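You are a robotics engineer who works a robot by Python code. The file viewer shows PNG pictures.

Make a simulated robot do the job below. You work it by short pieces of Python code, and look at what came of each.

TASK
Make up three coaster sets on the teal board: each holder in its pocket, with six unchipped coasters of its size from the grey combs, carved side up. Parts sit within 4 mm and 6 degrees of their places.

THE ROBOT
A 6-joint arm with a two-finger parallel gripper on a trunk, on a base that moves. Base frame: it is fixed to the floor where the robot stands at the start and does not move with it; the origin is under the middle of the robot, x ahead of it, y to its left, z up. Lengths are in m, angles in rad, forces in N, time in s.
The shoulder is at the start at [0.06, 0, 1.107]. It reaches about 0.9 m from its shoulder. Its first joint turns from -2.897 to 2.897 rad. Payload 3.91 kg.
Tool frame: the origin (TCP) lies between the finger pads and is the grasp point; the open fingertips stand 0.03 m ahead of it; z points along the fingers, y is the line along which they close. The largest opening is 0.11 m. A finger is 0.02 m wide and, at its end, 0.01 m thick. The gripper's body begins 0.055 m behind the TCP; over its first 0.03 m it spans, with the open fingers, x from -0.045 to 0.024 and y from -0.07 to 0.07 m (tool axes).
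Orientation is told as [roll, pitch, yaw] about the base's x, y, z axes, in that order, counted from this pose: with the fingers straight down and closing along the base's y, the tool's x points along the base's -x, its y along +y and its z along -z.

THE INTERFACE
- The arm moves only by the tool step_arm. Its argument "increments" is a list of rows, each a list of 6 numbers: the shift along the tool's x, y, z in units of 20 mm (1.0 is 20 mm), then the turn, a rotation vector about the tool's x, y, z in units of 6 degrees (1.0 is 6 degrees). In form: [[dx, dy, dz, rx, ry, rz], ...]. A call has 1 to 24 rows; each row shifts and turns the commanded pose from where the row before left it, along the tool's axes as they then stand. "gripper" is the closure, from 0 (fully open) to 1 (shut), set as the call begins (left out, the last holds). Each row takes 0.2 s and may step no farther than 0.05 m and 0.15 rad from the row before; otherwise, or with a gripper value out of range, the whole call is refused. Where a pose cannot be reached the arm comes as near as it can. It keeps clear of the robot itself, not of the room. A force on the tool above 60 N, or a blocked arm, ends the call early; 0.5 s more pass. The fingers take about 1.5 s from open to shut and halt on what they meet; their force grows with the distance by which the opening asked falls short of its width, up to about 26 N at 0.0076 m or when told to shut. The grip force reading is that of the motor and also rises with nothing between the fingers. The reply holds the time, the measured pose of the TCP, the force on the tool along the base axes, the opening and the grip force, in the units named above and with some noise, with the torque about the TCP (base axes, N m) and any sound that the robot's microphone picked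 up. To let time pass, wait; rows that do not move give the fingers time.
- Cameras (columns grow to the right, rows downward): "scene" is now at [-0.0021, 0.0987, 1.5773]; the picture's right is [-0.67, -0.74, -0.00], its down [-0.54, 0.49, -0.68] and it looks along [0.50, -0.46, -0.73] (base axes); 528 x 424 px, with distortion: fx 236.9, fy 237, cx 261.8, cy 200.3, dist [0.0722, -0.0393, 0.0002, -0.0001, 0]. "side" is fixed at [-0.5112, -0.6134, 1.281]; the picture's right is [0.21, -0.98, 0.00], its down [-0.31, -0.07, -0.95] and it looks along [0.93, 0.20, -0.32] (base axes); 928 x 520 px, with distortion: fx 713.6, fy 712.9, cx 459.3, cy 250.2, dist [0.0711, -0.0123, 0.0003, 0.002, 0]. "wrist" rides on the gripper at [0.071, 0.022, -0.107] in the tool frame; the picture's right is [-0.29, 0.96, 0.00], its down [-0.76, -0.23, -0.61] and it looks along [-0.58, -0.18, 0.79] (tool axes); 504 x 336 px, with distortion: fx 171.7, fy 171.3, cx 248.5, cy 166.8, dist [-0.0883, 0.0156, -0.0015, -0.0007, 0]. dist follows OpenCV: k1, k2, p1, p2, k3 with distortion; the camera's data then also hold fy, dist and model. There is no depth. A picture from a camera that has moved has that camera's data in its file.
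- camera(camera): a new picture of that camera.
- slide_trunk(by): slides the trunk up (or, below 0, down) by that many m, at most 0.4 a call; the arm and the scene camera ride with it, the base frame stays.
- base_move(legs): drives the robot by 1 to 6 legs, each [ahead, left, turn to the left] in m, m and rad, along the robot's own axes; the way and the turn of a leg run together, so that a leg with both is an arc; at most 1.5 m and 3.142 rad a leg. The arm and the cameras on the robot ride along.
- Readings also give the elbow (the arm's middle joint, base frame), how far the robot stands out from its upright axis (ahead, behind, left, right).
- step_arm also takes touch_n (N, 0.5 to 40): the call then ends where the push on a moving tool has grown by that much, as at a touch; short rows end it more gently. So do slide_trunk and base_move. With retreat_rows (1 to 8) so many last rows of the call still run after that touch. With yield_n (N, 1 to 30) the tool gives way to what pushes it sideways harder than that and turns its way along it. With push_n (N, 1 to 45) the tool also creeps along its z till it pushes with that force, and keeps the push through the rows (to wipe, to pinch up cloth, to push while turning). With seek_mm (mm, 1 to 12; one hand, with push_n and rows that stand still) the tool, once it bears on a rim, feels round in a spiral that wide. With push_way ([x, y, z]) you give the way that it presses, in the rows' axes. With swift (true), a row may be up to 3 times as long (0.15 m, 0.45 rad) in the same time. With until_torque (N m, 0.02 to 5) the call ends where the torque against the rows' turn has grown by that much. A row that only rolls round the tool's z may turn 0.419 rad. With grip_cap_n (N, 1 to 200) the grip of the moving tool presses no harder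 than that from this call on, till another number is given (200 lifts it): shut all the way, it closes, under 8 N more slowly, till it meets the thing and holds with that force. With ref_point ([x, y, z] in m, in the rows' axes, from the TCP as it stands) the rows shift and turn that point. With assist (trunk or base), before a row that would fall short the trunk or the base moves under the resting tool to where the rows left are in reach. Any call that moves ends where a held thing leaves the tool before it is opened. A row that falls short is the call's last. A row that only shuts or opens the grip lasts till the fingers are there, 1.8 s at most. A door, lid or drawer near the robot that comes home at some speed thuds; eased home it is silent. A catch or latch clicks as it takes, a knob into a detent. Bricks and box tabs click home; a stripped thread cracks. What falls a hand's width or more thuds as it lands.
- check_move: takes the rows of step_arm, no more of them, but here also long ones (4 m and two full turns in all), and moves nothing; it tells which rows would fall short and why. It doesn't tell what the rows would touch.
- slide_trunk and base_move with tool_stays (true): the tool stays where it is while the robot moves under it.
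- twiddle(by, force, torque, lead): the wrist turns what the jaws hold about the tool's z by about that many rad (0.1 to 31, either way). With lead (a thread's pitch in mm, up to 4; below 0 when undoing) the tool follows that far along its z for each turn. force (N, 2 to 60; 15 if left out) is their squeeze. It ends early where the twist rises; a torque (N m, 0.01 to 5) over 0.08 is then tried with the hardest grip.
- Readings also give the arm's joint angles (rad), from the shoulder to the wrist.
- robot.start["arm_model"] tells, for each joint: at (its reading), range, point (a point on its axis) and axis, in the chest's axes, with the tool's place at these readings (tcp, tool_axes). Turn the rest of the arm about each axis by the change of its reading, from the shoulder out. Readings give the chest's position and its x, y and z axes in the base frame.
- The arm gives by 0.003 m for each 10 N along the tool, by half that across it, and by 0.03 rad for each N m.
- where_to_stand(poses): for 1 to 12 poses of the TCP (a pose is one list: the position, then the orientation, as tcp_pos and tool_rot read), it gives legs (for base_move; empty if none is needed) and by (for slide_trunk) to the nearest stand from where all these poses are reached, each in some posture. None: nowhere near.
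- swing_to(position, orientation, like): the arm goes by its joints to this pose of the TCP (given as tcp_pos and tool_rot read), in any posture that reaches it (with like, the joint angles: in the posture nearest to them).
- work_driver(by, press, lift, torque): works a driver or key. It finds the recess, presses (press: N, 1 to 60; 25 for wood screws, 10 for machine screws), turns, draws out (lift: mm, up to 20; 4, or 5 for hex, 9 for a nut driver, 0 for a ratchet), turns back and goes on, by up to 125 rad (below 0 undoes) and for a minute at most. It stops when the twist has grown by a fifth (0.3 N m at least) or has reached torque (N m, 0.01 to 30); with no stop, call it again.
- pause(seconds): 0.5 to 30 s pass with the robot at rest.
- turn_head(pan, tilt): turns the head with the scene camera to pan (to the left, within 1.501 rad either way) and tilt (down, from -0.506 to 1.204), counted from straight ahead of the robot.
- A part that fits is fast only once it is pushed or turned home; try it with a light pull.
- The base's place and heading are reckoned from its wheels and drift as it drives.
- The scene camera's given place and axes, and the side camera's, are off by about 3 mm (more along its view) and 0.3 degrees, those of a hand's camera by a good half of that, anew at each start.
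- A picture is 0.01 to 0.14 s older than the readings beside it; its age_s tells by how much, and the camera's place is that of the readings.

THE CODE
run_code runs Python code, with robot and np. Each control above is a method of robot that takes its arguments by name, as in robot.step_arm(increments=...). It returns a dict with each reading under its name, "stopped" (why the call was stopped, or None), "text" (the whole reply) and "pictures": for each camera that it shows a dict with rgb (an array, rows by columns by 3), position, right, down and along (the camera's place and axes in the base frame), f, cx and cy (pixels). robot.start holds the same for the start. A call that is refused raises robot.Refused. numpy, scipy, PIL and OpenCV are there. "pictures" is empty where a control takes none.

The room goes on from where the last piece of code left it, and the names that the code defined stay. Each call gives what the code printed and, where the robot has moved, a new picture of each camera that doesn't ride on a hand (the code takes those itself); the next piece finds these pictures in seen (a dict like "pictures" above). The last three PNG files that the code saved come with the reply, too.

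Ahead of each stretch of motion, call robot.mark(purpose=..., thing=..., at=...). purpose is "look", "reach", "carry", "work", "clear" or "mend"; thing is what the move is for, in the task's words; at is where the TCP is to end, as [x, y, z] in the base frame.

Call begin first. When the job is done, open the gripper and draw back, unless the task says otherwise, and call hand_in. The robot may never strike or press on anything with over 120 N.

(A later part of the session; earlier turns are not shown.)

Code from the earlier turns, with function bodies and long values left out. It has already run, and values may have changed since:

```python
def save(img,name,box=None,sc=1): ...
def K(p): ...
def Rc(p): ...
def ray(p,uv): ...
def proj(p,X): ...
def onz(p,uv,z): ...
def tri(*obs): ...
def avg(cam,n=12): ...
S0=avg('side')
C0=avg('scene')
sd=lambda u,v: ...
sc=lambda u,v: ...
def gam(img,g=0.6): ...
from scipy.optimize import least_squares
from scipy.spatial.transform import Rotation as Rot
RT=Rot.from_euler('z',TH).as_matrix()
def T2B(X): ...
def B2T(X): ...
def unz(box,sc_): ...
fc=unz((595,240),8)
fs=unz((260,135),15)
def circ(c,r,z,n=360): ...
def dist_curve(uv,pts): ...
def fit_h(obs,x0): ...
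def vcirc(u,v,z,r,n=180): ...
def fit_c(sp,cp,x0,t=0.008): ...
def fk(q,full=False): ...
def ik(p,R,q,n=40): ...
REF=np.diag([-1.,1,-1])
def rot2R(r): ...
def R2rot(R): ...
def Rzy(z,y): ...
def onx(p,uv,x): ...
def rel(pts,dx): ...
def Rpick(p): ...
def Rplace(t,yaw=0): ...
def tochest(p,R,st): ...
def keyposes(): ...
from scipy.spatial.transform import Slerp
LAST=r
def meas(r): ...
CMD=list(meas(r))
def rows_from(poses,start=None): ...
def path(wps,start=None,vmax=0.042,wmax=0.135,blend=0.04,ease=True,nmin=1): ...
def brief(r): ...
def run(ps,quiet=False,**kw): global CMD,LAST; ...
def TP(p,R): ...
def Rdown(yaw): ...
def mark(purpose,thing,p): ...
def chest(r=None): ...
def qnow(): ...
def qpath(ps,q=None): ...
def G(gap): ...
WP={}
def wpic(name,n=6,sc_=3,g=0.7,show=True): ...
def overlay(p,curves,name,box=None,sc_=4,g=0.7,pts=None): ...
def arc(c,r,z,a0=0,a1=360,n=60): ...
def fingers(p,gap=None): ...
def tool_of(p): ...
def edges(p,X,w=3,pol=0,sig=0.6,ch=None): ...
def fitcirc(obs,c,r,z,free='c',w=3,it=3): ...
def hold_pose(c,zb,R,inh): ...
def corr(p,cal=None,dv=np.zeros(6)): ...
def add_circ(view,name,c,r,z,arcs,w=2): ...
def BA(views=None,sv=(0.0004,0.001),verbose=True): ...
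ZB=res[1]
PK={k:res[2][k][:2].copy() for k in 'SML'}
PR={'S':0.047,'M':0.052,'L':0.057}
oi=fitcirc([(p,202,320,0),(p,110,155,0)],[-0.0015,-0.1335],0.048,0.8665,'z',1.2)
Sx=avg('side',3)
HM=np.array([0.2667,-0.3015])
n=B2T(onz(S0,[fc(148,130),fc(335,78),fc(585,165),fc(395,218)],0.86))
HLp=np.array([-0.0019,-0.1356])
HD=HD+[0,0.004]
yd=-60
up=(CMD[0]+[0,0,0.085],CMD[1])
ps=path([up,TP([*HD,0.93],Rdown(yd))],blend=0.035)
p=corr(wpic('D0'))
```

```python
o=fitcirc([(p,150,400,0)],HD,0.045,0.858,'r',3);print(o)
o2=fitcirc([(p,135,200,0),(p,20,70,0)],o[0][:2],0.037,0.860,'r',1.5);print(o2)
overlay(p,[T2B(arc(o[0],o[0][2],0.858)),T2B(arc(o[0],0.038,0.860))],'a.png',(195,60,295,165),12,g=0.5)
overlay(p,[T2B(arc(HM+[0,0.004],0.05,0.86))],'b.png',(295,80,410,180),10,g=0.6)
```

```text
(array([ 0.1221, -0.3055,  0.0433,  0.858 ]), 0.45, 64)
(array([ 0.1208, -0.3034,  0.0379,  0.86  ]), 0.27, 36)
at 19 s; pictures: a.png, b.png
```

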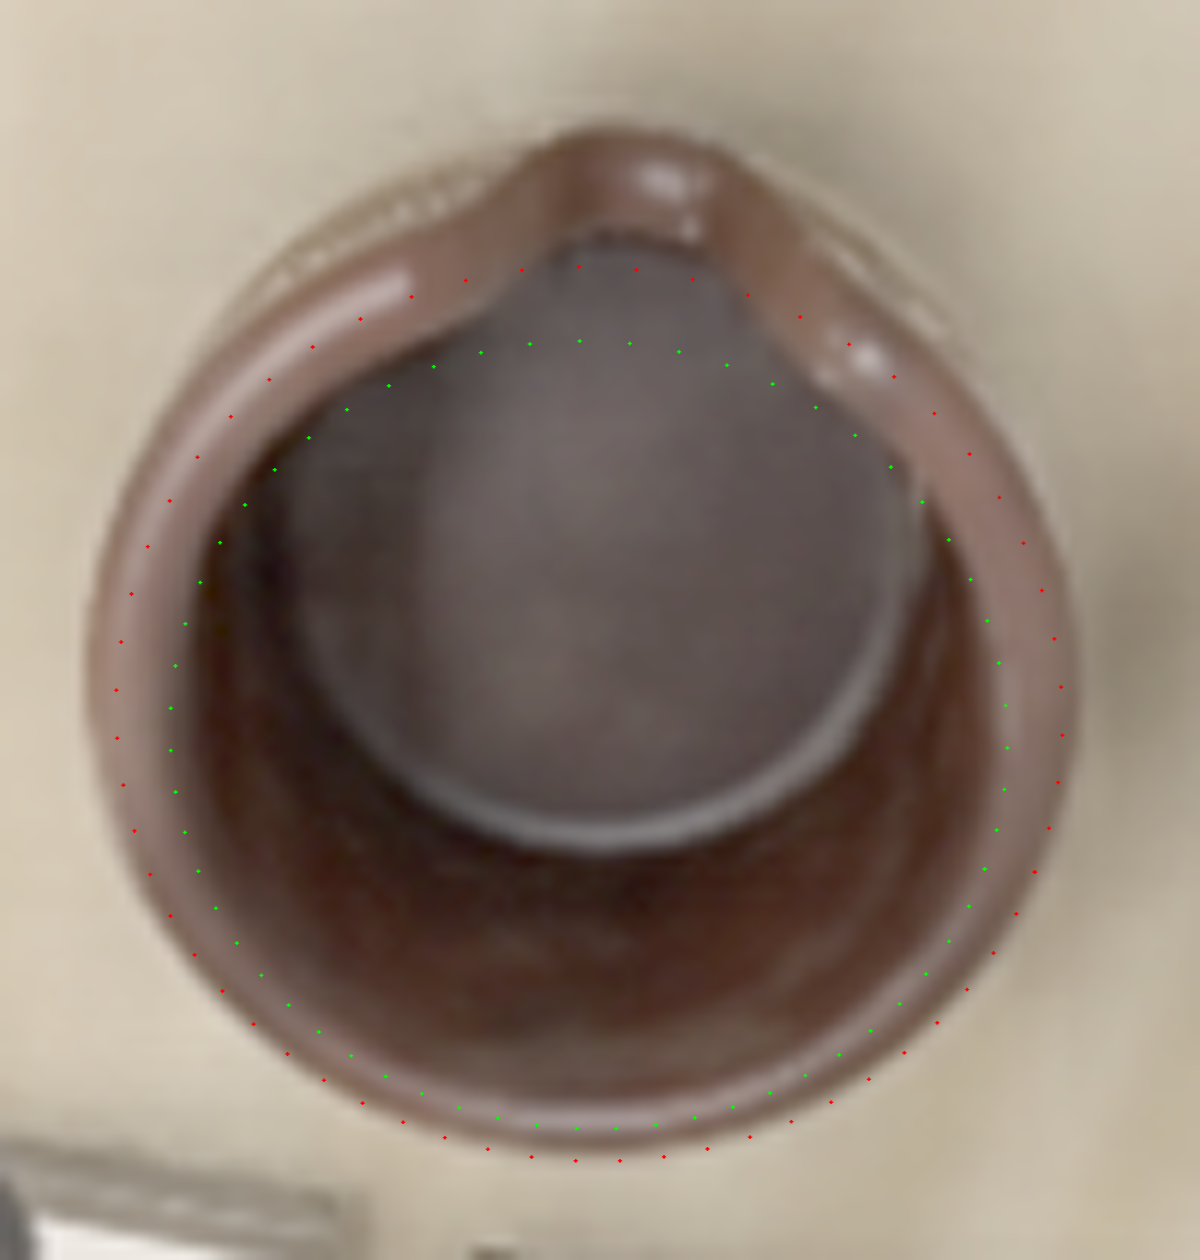

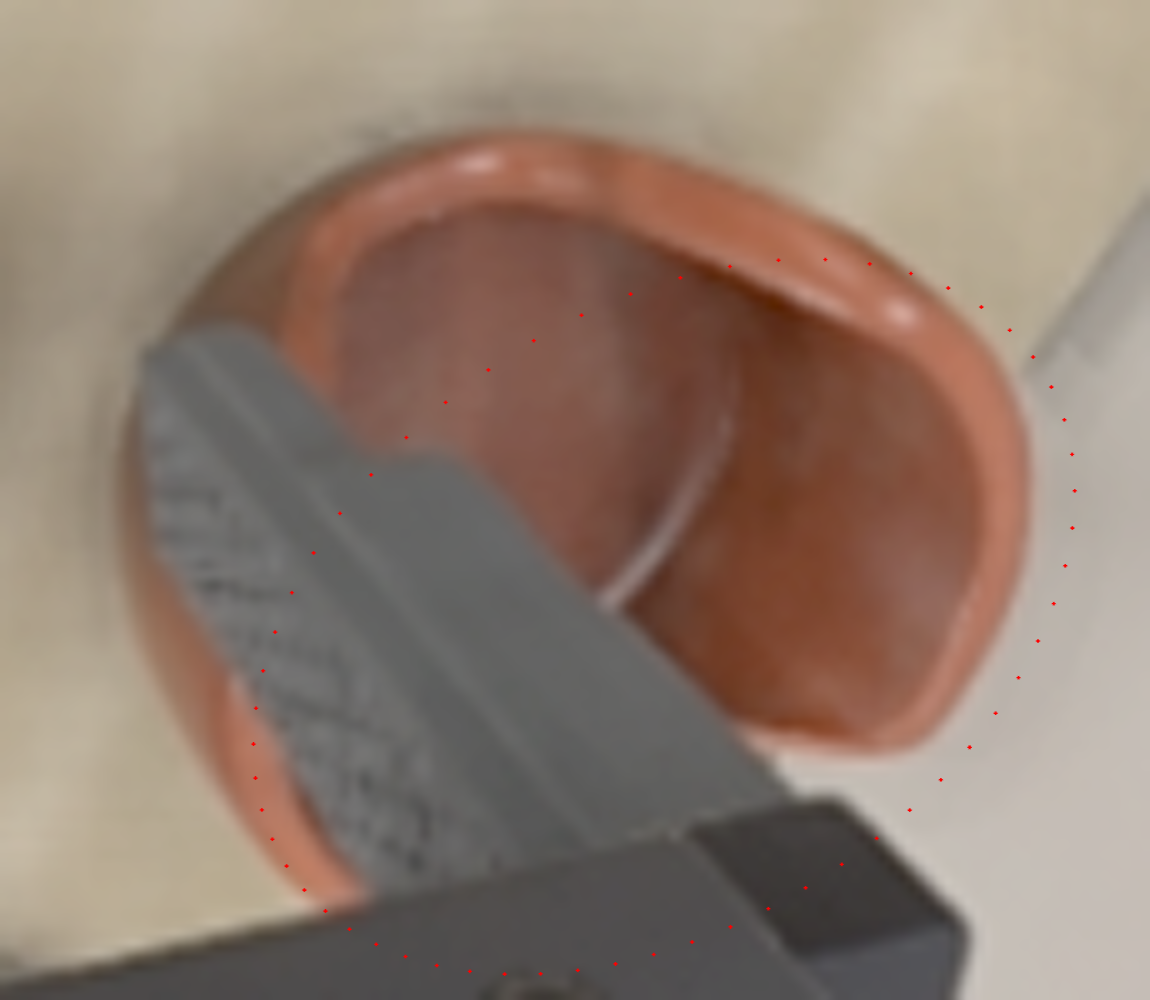

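```python
def circfit(p,pix,z,r=None):
    X=B2T(onz(p,pix,z))[:,:2]
    s=least_squares(lambda x:np.linalg.norm(X-x[:2],axis=1)-(r or x[2]),np.r_[X.mean(0),0.04],x_scale=0.001);return s.x,np.round(s.fun*1000,1)
def oncyl(p,uv,c,r,near=True):
    d=RT.T@ray(p,uv);o=B2T(p['position']);a=d[:2]@d[:2];b=2*d[:2]@(o[:2]-c[:2]);cc=(o[:2]-c[:2])@(o[:2]-c[:2])-r*r
    D=np.sqrt(max(b*b-4*a*cc,0));t=(-b-D)/(2*a) if near else (-b+D)/(2*a);X=o+t*d
    return np.r_[X,np.degrees(np.arctan2(X[1]-c[1],X[0]-c[0]))]
fd=unz((195,60),12)
oo=circfit(p,[fd(*q) for q in [(85,680),(1082,690),(590,1152),(205,370),(965,400),(235,1010),(935,1015),(120,510),(1045,530),(400,1118),(780,1115)]],0.857);print(oo)
ii=circfit(p,[fd(*q) for q in [(190,620),(230,495),(300,415),(380,365),(900,460),(950,530),(985,650)]],0.857);print(ii)
c=oo[0]
print('notch top',[np.degrees(np.arctan2(*(B2T(onz(p,fd(*q),0.859))[:2]-c[:2])[::-1])) for q in [(405,280),(868,357)]])
for q in [(545,140),(630,127),(730,155)]:print(oncyl(p,fd(*q),c,0.045))
for q in [(570,245),(625,228),(700,245)]:print(oncyl(p,fd(*q),c,0.038))
fm=unz((295,80),10)
for z in (0.857,):print('M',circfit(p,[fm(*q) for q in [(950,305),(1005,375),(1032,470),(1010,590),(960,700),(300,890),(235,790)]],z,0.05))
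```

```text
(array([ 0.1209, -0.3036,  0.0451]), array([ 0.2,  0.6, -0.1,  0.1, -0.4, -0.1, -0.1, -0.1, -0.1,  0.2, -0.1]))
(array([ 0.1211, -0.3028,  0.0369]), array([-0.2,  0.4,  0.1, -0.3, -0.1,  0.2, -0.1]))
notch top [np.float64(121.87043827021787), np.float64(68.56842535880712)]
[  0.1066  -0.2609   0.8152 108.5368]
[ 0.1145 -0.259   0.806  98.1769]
[ 0.1247 -0.2587  0.8095 85.1881]
[  0.111   -0.2669   0.8308 105.2364]
[ 0.1158 -0.2659  0.821  97.7599]
[ 0.1232 -0.2656  0.8215 86.6562]
M (array([ 0.2635, -0.2979,  0.04  ]), array([-0.3, -0.5, -0.3, -0.7,  0.3, -0.9, -0.6]))
at 19 s; pictures: none, as the robot has not moved
```

```python
HD=np.array([0.1209,-0.3035]);yd=-84
mark('reach','small holder',T2B([*HD,0.855]))
r=run(path([TP([*HD,0.895],Rdown(yd)),TP([*HD,0.855],Rdown(yd))],vmax=0.03,blend=0.012))
r=run([tuple(CMD)],gripper=1.0)
p=corr(wpic('D1',show=False));print(B2T(p['tool'][0]))
o=fitcirc([(p,165,230,0),(p,310,380,0)],HD,0.045,0.857,'',2);print(o)
overlay(p,[T2B(arc(HD,0.045,0.857)),T2B(arc(HD,0.037,0.857))],'a.png',(150,50,350,230),7,g=0.5)
```

```text
t 20.3 stop None T [ 0.1221 -0.3031  0.8545] err mm [ 1.2  0.4 -0.5] deg [ 0.14 -0.22  0.34] F [0.3, 0.8, -0.4] gap 0.1095 0.1 q [0.656, 1.136, 0.0, 1.086, 0.005, 0.918, 0.681] {}
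  >> ["joints allow a turn about the tool's z of: [2.269, -3.665]"]
t 21.7 stop None T [ 0.1224 -0.3035  0.8545] err mm [ 1.5  0.  -0.5] deg [ 0.18 -0.1   0.34] F [0.8, -0.3, 0.4] gap 0.0905 25.7 q [0.654, 1.136, 0.0, 1.084, 0.003, 0.923, 0.682] {}
  >> ['mean force: [-0.16, 0.04, 0.08]', "joints allow a turn about the tool's z of: [2.269, -3.665]"]
[ 0.1224 -0.3035  0.8545]
(array([ 0.1199, -0.3021,  0.045 ,  0.857 ]), 0.52, 34)
at 22 s; pictures: scene, side, a.png
```

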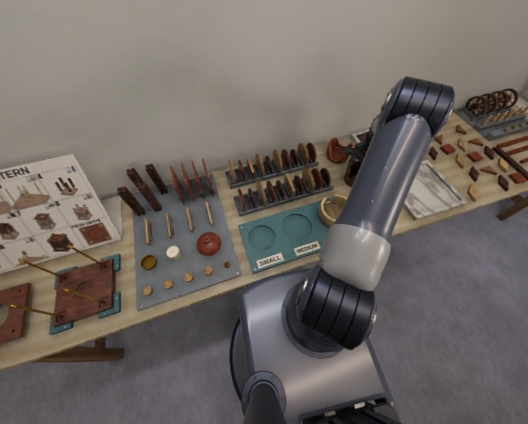

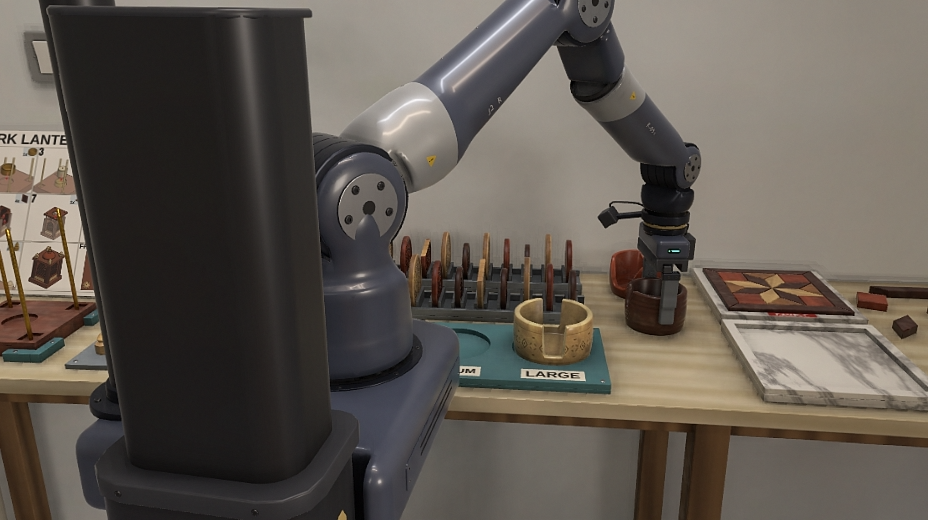

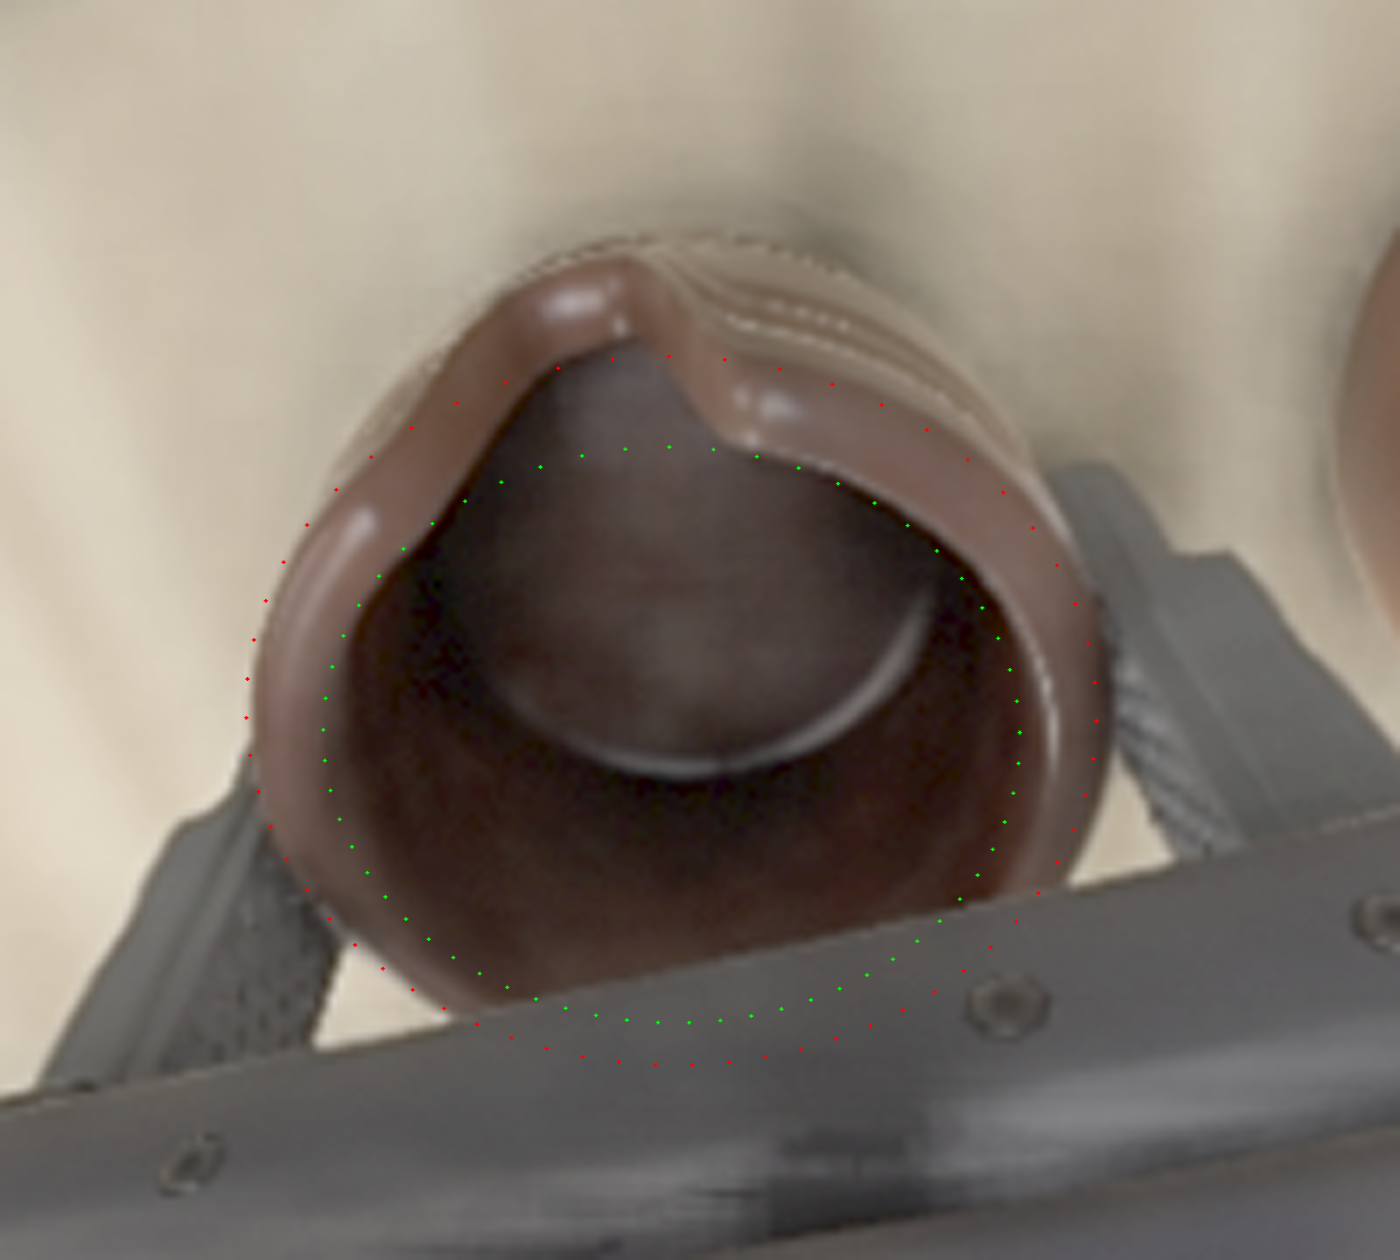

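```python
pt,Rt=p['tool']
inh=Rt.T@(T2B([0.1223,-0.3030,0.798])-pt);print(inh)
ws=[hold_pose([0.1223,-0.303],0.90,Rdown(yd),inh),hold_pose([0.03,-0.16],0.91,Rdown(-50),inh),hold_pose(PK['S'],0.875,Rdown(0),inh),hold_pose(PK['S'],0.818,Rdown(0),inh)]
ps=path(ws,blend=0.045);print(len(ps),qpath(ps)[-1],robot.check_move(increments=rows_from(ps))['text'])
mark('carry','small holder',hold_pose(PK['S'],0.805,Rdown(0),inh)[0])
r=run(ps)
p=corr(wpic('D2',show=False))
cb=B2T(p['tool'][0]+p['tool'][1]@inh);print(cb)
print('M',fitcirc([(p,100,330,0)],PK['M'],0.052,ZB,'r',2.0))
print('S',fitcirc([(p,120,175,0)],PK['S'],0.047,ZB,'',1.5))
overlay(p,[T2B(arc(cb,0.045,cb[2]+0.059))]+[T2B(arc(PK[k],PR[k],ZB)) for k in 'LMS']+[T2B([[0.0609,0.1883,ZB],[-0.095,0.189,ZB]])],'a.png',(60,20,404,230),4.5)
```

```text
[ 0.0003 -0.0002  0.0565]
16 [-0.2628  0.6834  2.1383 -0.0017  0.3183  0.1429  0.    ] every row is in reach
t 25.5 stop None T [-0.0014  0.1344  0.874 ] err mm [-0.9  0.4 -0.5] deg [ 0.17 -0.29  0.39] F [-0.1, -0.3, -1.6] gap 0.0905 26.0 q [-0.264, 0.684, 0.0, 2.142, 0.003, 0.309, 0.133] {}
  >> ["joints allow a turn about the tool's z of: [2.793, -3.142]"]
[-0.0015  0.1344  0.8175]
M (array([-0.0008,  0.0035,  0.0519,  0.8113]), 0.09, 76)
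S (array([-0.0006,  0.1337,  0.047 ,  0.8113]), 0.08, 18)
at 25 s; pictures: scene, side, a.png
```

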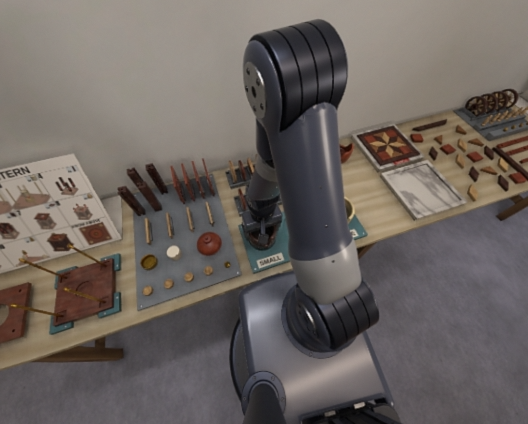

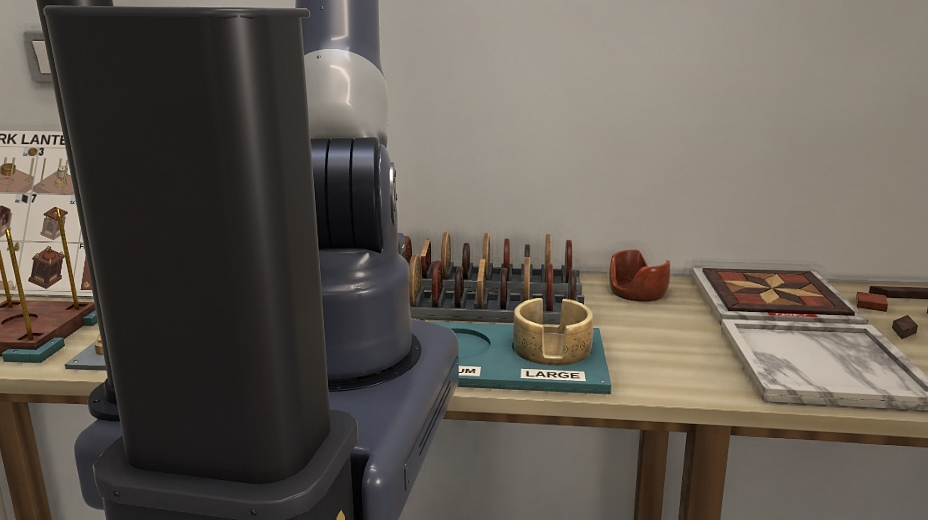

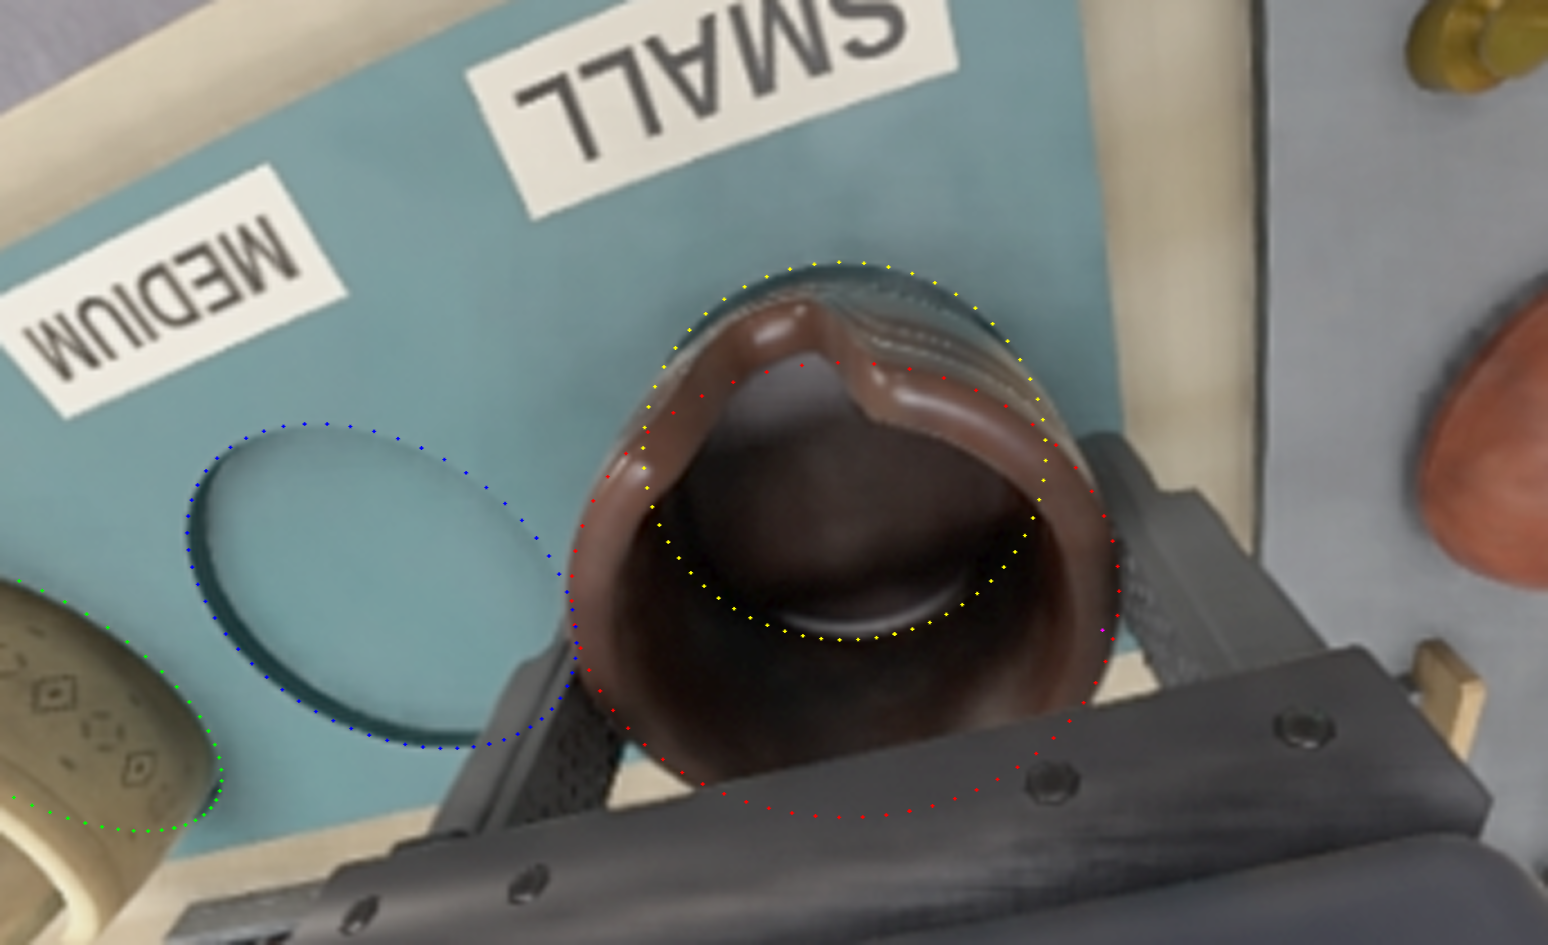

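```python
tgt=CMD[0]+RT@np.array([0.0006,-0.0008,-0.0165])
r=run(path([(tgt,CMD[1])],vmax=0.004,ease=False),touch_n=4)
p=corr(wpic('D3',show=False));print('bottom',B2T(p['tool'][0]+p['tool'][1]@inh))
print('M',fitcirc([(p,100,330,0)],PK['M'],0.052,ZB,'r',2.0))
# plan for the medium holder
HM=np.array([0.2635,-0.298]);ym=-50
def Rtilt(yaw,t): return Rot.from_euler('z',yaw,degrees=True).as_matrix()@Rot.from_euler('y',-t,degrees=True).as_matrix()@REF
for t in (0,10,15,20):
    R=Rtilt(ym,t);print(t,R[:,2],qpath([TP(np.r_[HM,0.84]-R[:,2]*0.09,R),TP(np.r_[HM,0.84]-R[:,2]*0.015,R)],q=np.array([0.5,1.1,0.9,0,1,0.3])))
```

```text
t 27.2 stop stopped in row 5: the force on the tool changed by as much as was asked; the commanded pose now lies on the row's line, as far along as the tool got T [-0.0007  0.1343  0.8614] err mm [-0.8  1.1  3.4] deg [ 0.06 -0.17  0.28] F [0.7, 0.6, -1.3] gap 0.0905 25.9 q [-0.258, 0.731, 0.0, 2.133, 0.007, 0.272, 0.127] {}
  >> ["joints allow a turn about the tool's z of: [2.793, -3.142]", "stopped in row 5: the force on the tool changed by as much as was asked; the commanded pose now lies on the row's line, as far along as the tool got"]
bottom [-0.0009  0.1342  0.8049]
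M (array([-0.0005,  0.004 ,  0.0521,  0.8113]), 0.1, 76)
0 [ 0.  0. -1.] [[0.5041 1.3319 0.4112 0.0016 1.3978 0.2467 0.    ]
 [0.504  1.4484 0.4003 0.0016 1.2921 0.2467 0.    ]]
10 [ 0.1116 -0.133  -0.9848] [[ 0.484   1.1558  0.7885 -0.0518  1.0287  0.2902  0.    ]
 [ 0.4893  1.3161  0.6971 -0.0531  0.9597  0.2887  0.    ]]
15 [ 0.1664 -0.1983 -0.9659] [[ 0.4729  1.0968  0.9296 -0.0916  0.8644  0.3291  0.    ]
 [ 0.4814  1.2714  0.8101 -0.0934  0.8089  0.3259  0.    ]]
20 [ 0.2198 -0.262  -0.9397] [[ 0.4612  1.0508  1.0529 -0.1489  0.707   0.3873  0.    ]
 [ 0.4733  1.2369  0.9085 -0.1504  0.6644  0.3811  0.    ]]
at 27 s; pictures: scene, side
```

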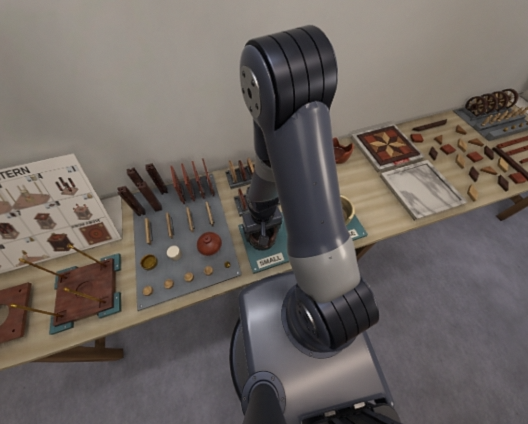

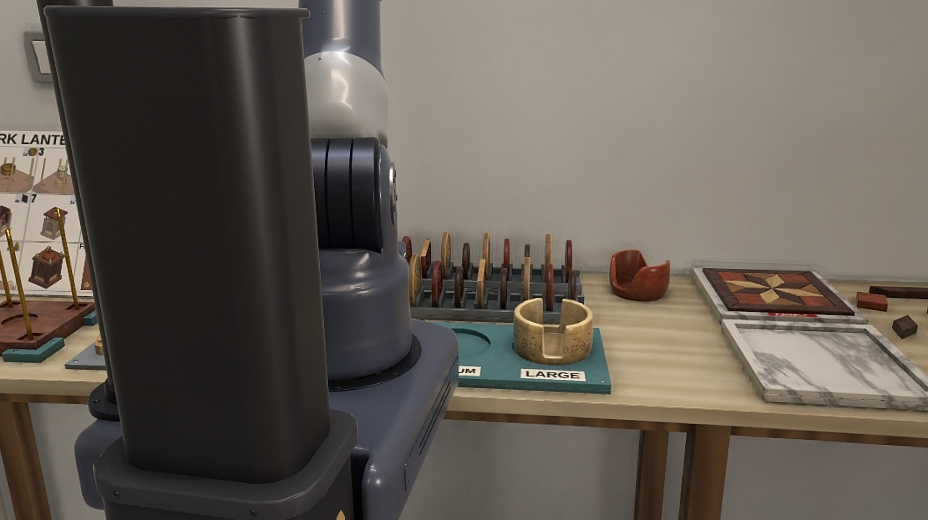

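```python
p=corr(WP['D0']);print('table back edge',B2T(onz(p,[(1200/3,345/3),(1290/3,213/3),(1440/3,8/3)],0.799)))
mark('clear','small holder',CMD[0]+[0,0,0.07])
r=run([tuple(CMD)],gripper=0.0)
RM=Rtilt(ym,6)
mark('reach','medium holder',T2B([*HM,0.855]))
ps=path([(CMD[0]+[0,0,0.10],CMD[1]),TP([0.2,-0.2,0.965],Rtilt(ym*0.85,5)),TP(np.r_[HM,0.84]-RM[:,2]*0.09,RM)],blend=0.04);print(len(ps),qpath(ps)[-1],robot.check_move(increments=rows_from(ps))['text'])
r=run(ps)
p=corr(wpic('M0'))
overlay(p,[T2B(arc(HM,0.05,0.857)),T2B(arc(HM,0.042,0.857))],'a.png',(185,50,305,170),10,g=0.6)
```

```text
table back edge [[ 0.3503 -0.2576  0.799 ]
 [ 0.3475 -0.1956  0.799 ]
 [ 0.3429 -0.1315  0.799 ]]
t 28.8 stop None T [-0.0008  0.1322  0.8597] err mm [-0.1 -2.1 -1.7] deg [0. 0. 0.] F [-0.2, -0.6, 0.1] gap 0.1101 0.1 q [-0.253, 0.735, 0.0, 2.133, 0.005, 0.269, 0.122] {}
  >> ['mean force: [-0.14, 0.04, -0.17]', "joints allow a turn about the tool's z of: [2.793, -3.142]"]
16 [ 0.4923  1.2149  0.6574 -0.0274  1.1675  0.2683  0.    ] every row is in reach
t 32.9 stop None T [ 0.2572 -0.2927  0.9293] err mm [-0.2 -1.9 -0.2] deg [-0.06 -0.13  0.03] F [-0.1, -0.6, 0.1] gap 0.1101 0.0 q [0.494, 1.215, 0.0, 0.656, -0.026, 1.166, 0.265] {}
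  >> ["joints allow a turn about the tool's z of: [2.618, -3.142]"]
at 33 s; pictures: scene, side, w_M0.png, a.png
```

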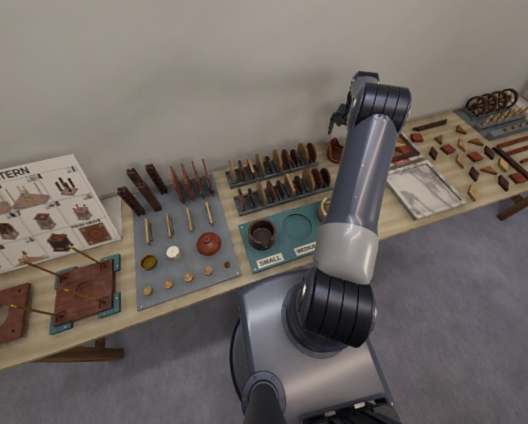

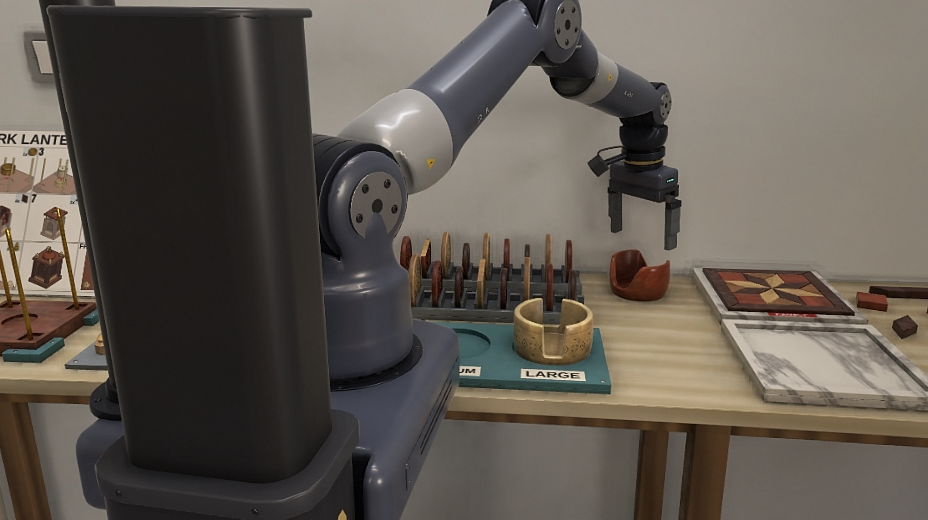

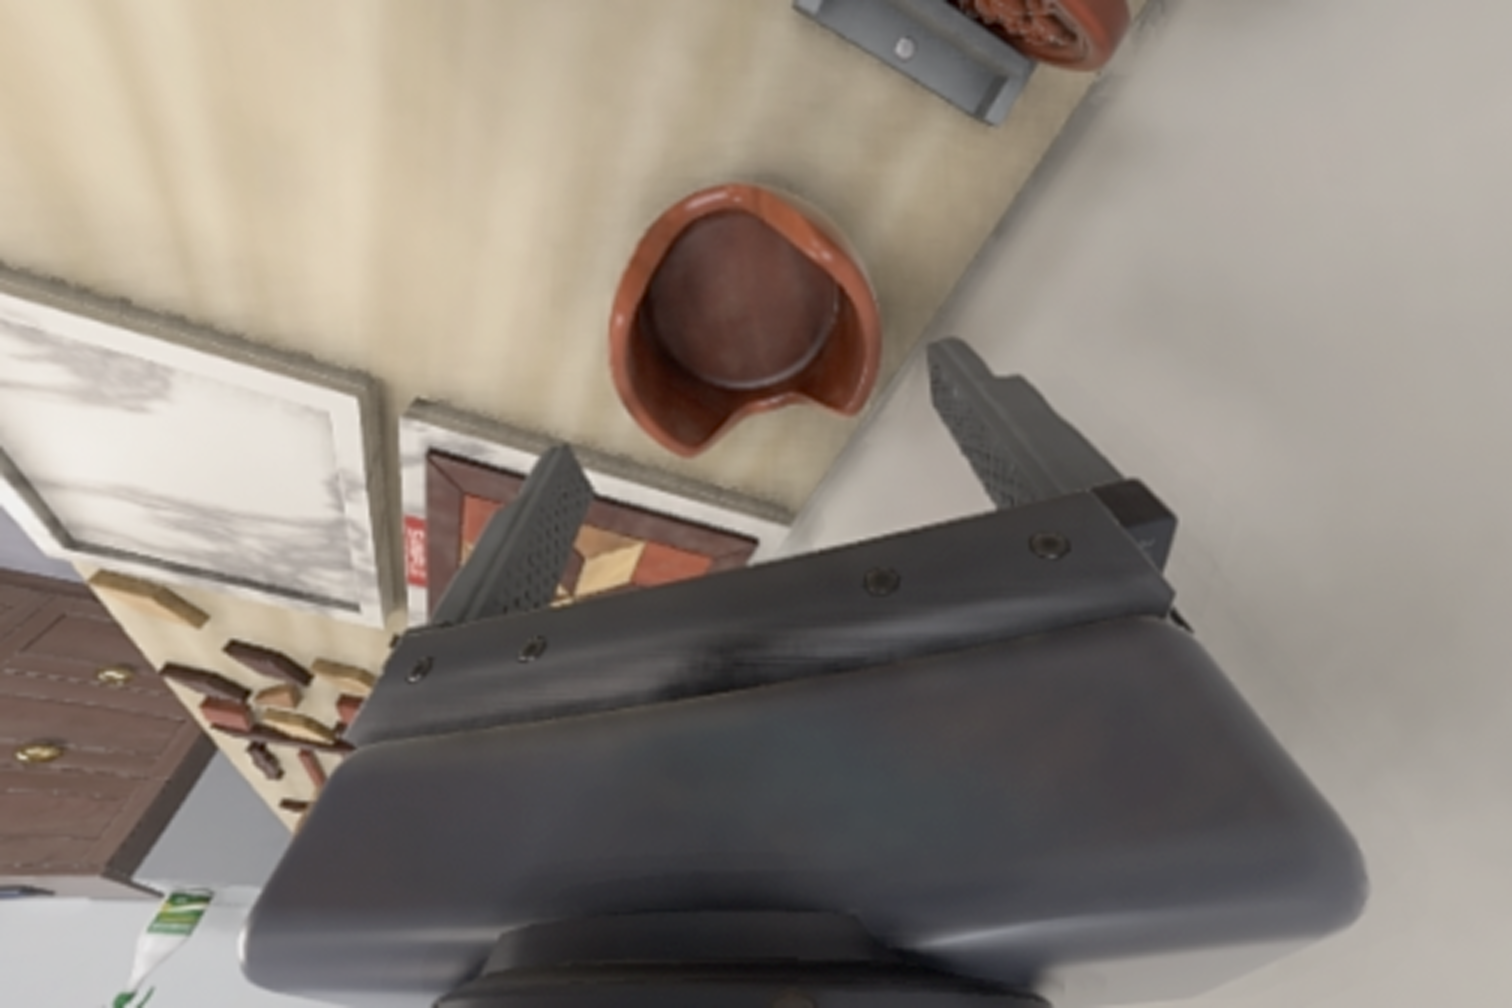

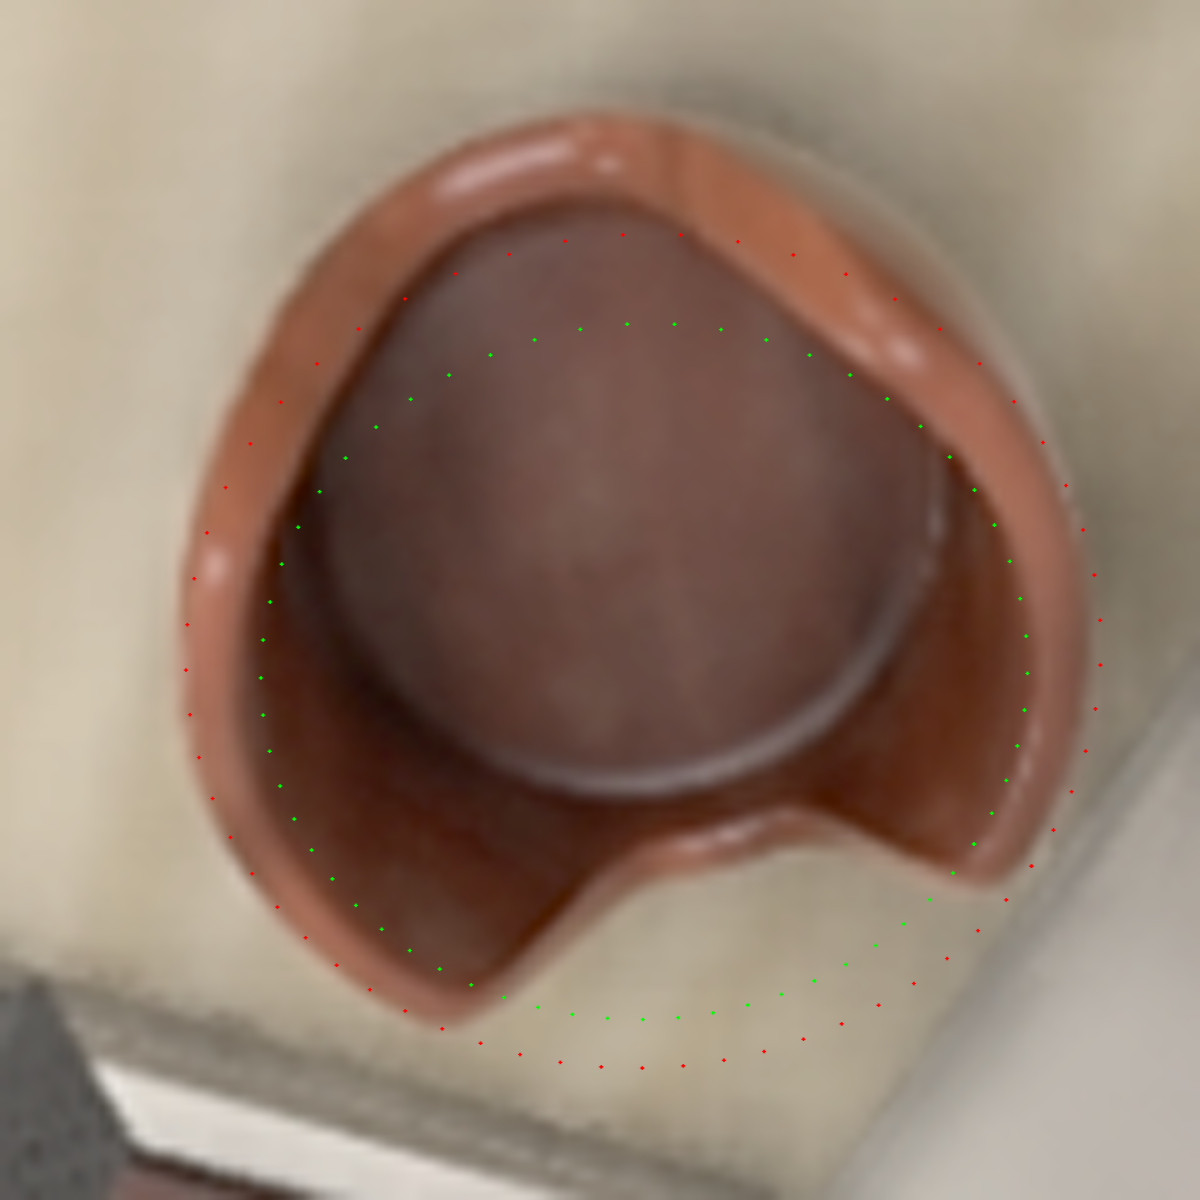

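```python
fd=unz((185,50),10)
oo=circfit(p,[fd(*q) for q in [(180,620),(188,730),(225,835),(300,930),(400,1005),(1092,640),(1075,770),(1040,840),(1075,520),(1020,410)]],0.857,0.05);print(oo)
ii=circfit(p,[fd(*q) for q in [(250,620),(255,740),(300,840),(400,950),(1030,640),(1005,530),(955,450)]],0.857);print(ii)
print([round(float(np.degrees(np.arctan2(*(B2T(onz(p,fd(*q),0.859))[:2]-oo[0][:2])[::-1]))),1) for q in [(215,565),(905,352),(455,1005),(990,865)]])
def settled():
    return tool_of(robot.camera(camera='wrist')['pictures']['wrist'])
def sync(g=1.0):
    global CMD
    p,R=settled();w=Rot.from_matrix(R@CMD[1].T).as_rotvec()
    CMD=[CMD[0]+g*(p-CMD[0]),Rot.from_rotvec(g*w).as_matrix()@CMD[1]]
def run(ps,quiet=False,g=0.0,**kw):
    global CMD,LAST
    assert len(ps)<=24,len(ps)
    st=tuple(CMD)
    r=robot.step_arm(increments=rows_from(ps),**kw);LAST=r
    CMD=list(ps[-1]);p,R=settled()
    if r['stopped']:
        W=[st]+list(ps);best=None
        for a,b in zip(W[:-1],W[1:]):
            d=b[0]-a[0];t=np.clip((p-a[0])@d/(d@d+1e-12),0,1);e=np.linalg.norm(a[0]+t*d-p)
            if best is None or e<best[0]: best=(e,a[0]+t*d,Slerp([0,1],Rot.from_matrix([a[1],b[1]]))(t).as_matrix())
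        CMD=[best[1],best[2]]
    if not quiet:
        print('t',r['t'],'T',B2T(p),'err',np.round((p-CMD[0])@RT*1000,1),np.round(np.degrees(Rot.from_matrix(R@CMD[1].T).as_rotvec()@RT),2),'F',r['wrist_force'],'gap',r['finger_gap'],r['gripper_force'],'q',np.round(qnow(),2))
    known=('t:','tcp_pos','tool_rot','wrist_force','ft_torque','finger_gap','gripper_force','joint angles','elbow','trunk travel','robot x','stands out','chest','head pan','joints allow')
    ex=[l[:110] for l in r['text'].split('\n') if not l.startswith(known)]
    if ex: print('  >>',ex)
    if g and not r['stopped']: sync(g)
    return r
sync(1.0)
HM=oo[0][:2].copy()
print(HM)
```

```text
(array([ 0.2626, -0.2976,  0.04  ]), array([-0. , -0.1,  0.1, -0.3, -0.1, -0.4,  0.2,  0. , -0.2, -0.1]))
(array([ 0.2627, -0.2975,  0.0428]), array([ 0.1,  0.1, -0.4,  0.2, -0. ,  0.1, -0.1]))
[179.9, 80.6, -97.5, -1.6]
[ 0.2626 -0.2976]
at 33 s; pictures: none, as the robot has not moved
```

```python
RM=Rtilt(-49.7,6)
g=TP(np.r_[HM,0.838]-RM[:,2]*0.015,RM)
mark('reach','medium holder',g[0])
r=run(path([TP(np.r_[HM,0.838]-RM[:,2]*0.06,RM),g],vmax=0.03,blend=0.012))
r=run([tuple(CMD)],gripper=1.0)
p=corr(wpic('M1',show=False))
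o=fitcirc([(p,185,255,0),(p,5,75,0)],HM,0.05,0.857,'',2);print(o)
o=fitcirc([(p,185,255,0),(p,5,75,0)],HM,0.0428,0.857,'',2);print(o)
overlay(p,[T2B(arc(HM,0.05,0.857)),T2B(arc(HM,0.0428,0.857))],'a.png',(150,50,350,230),6,g=0.6)
```

```text
t 34.2 T [ 0.2601 -0.2959  0.8529] err [-1.6  0.5 -0.1] [-0.11  0.22 -0.37] F [-0.1, -0.6, -0.2] gap 0.1101 0.0 q [ 0.49  1.36  0.61 -0.04  1.08  0.27]
t 35.3 T [ 0.2602 -0.2954  0.8532] err [-1.4  1.   0.3] [-0.1   0.28 -0.39] F [-0.9, 0.0, -0.1] gap 0.0992 25.9 q [ 0.49  1.36  0.61 -0.04  1.08  0.27]
  >> ['mean force: [-0.1, 0.06, -0.04]']
(array([ 0.2631, -0.299 ,  0.05  ,  0.857 ]), 0.49, 33)
(array([ 0.2611, -0.297 ,  0.0428,  0.857 ]), 0.57, 31)
at 35 s; pictures: scene, side, a.png
```

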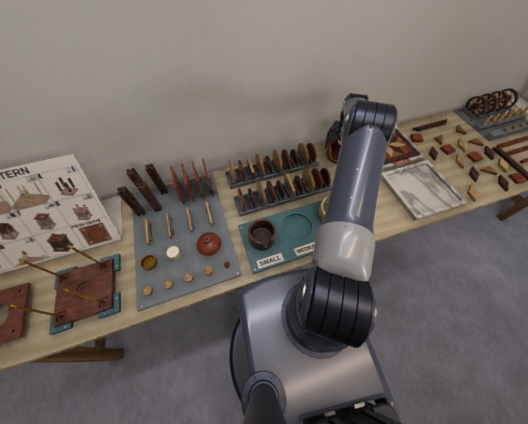

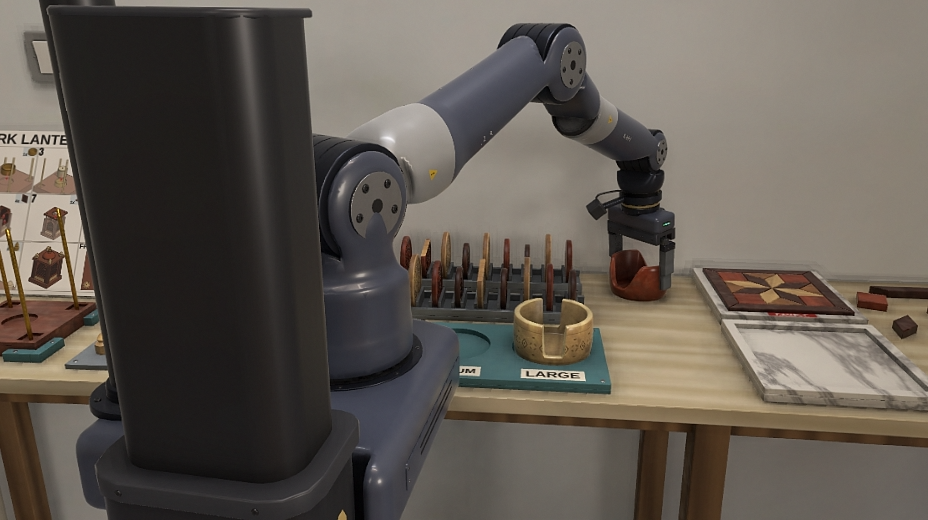

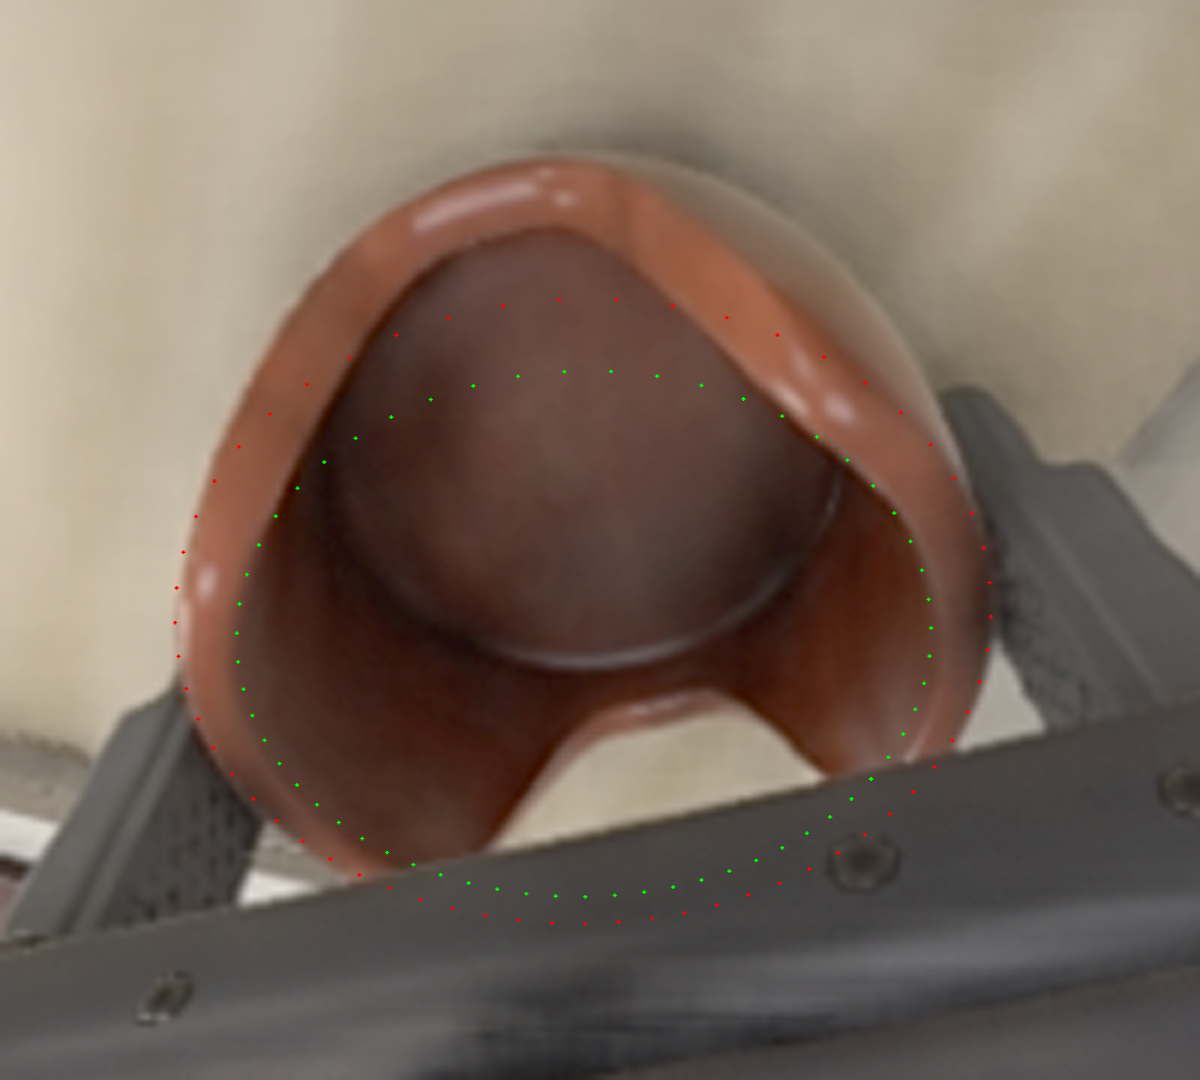

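```python
pt,Rt=p['tool']
inh=Rt.T@(T2B([0.2624,-0.2975,0.798])-pt);print(inh)
Rin=RT.T@Rt   # tool orientation with the holder level
def Rh(yaw): return Rot.from_euler('z',yaw+49.7,degrees=True).as_matrix()@Rin
sync(0.7)
ws=[hold_pose([0.26,-0.2975],0.84,Rh(-49.7),inh),hold_pose([0.22,-0.28],0.925,Rh(-45),inh),hold_pose([0.01,-0.01],0.925,Rh(-3),inh),hold_pose(PK['M'],0.88,Rh(0),inh),hold_pose(PK['M'],0.818,Rh(0),inh)]
ps=path(ws,blend=0.04);print(len(ps),qpath(ps)[-1],robot.check_move(increments=rows_from(ps))['text'])
mark('carry','medium holder',hold_pose(PK['M'],0.805,Rh(0),inh)[0])
r=run(ps)
p=corr(wpic('M2',show=False))
cb=B2T(p['tool'][0]+p['tool'][1]@inh);print(cb)
print('M',fitcirc([(p,125,200,0)],PK['M'],0.052,ZB,'',1.5))
overlay(p,[T2B(arc(cb,0.05,cb[2]+0.059))]+[T2B(arc(PK[k],PR[k],ZB)) for k in 'LMS']+[T2B(arc([-0.0009,0.1342],0.045,0.864)),T2B(arc(HLp,0.048,0.867))],'a.png',(0,20,504,250),3.1)
```

```text
[ 0.0039 -0.0007  0.0549]
15 [ 0.2071  0.6806  2.1757  0.149   0.1858 -0.4697  0.    ] every row is in reach
t 39.3 T [-0.0026  0.0039  0.8724] err [ 0.1 -1.3 -0.6] [-0.17  0.14 -0.03] F [0.0, 0.0, -0.4] gap 0.0992 25.5 q [ 0.21  0.68  2.17  0.14  0.19 -0.46]
[-0.001   0.0034  0.8175]
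M (array([-0.0003,  0.0043,  0.052 ,  0.8113]), 0.07, 25)
at 39 s; pictures: scene, side, a.png
```

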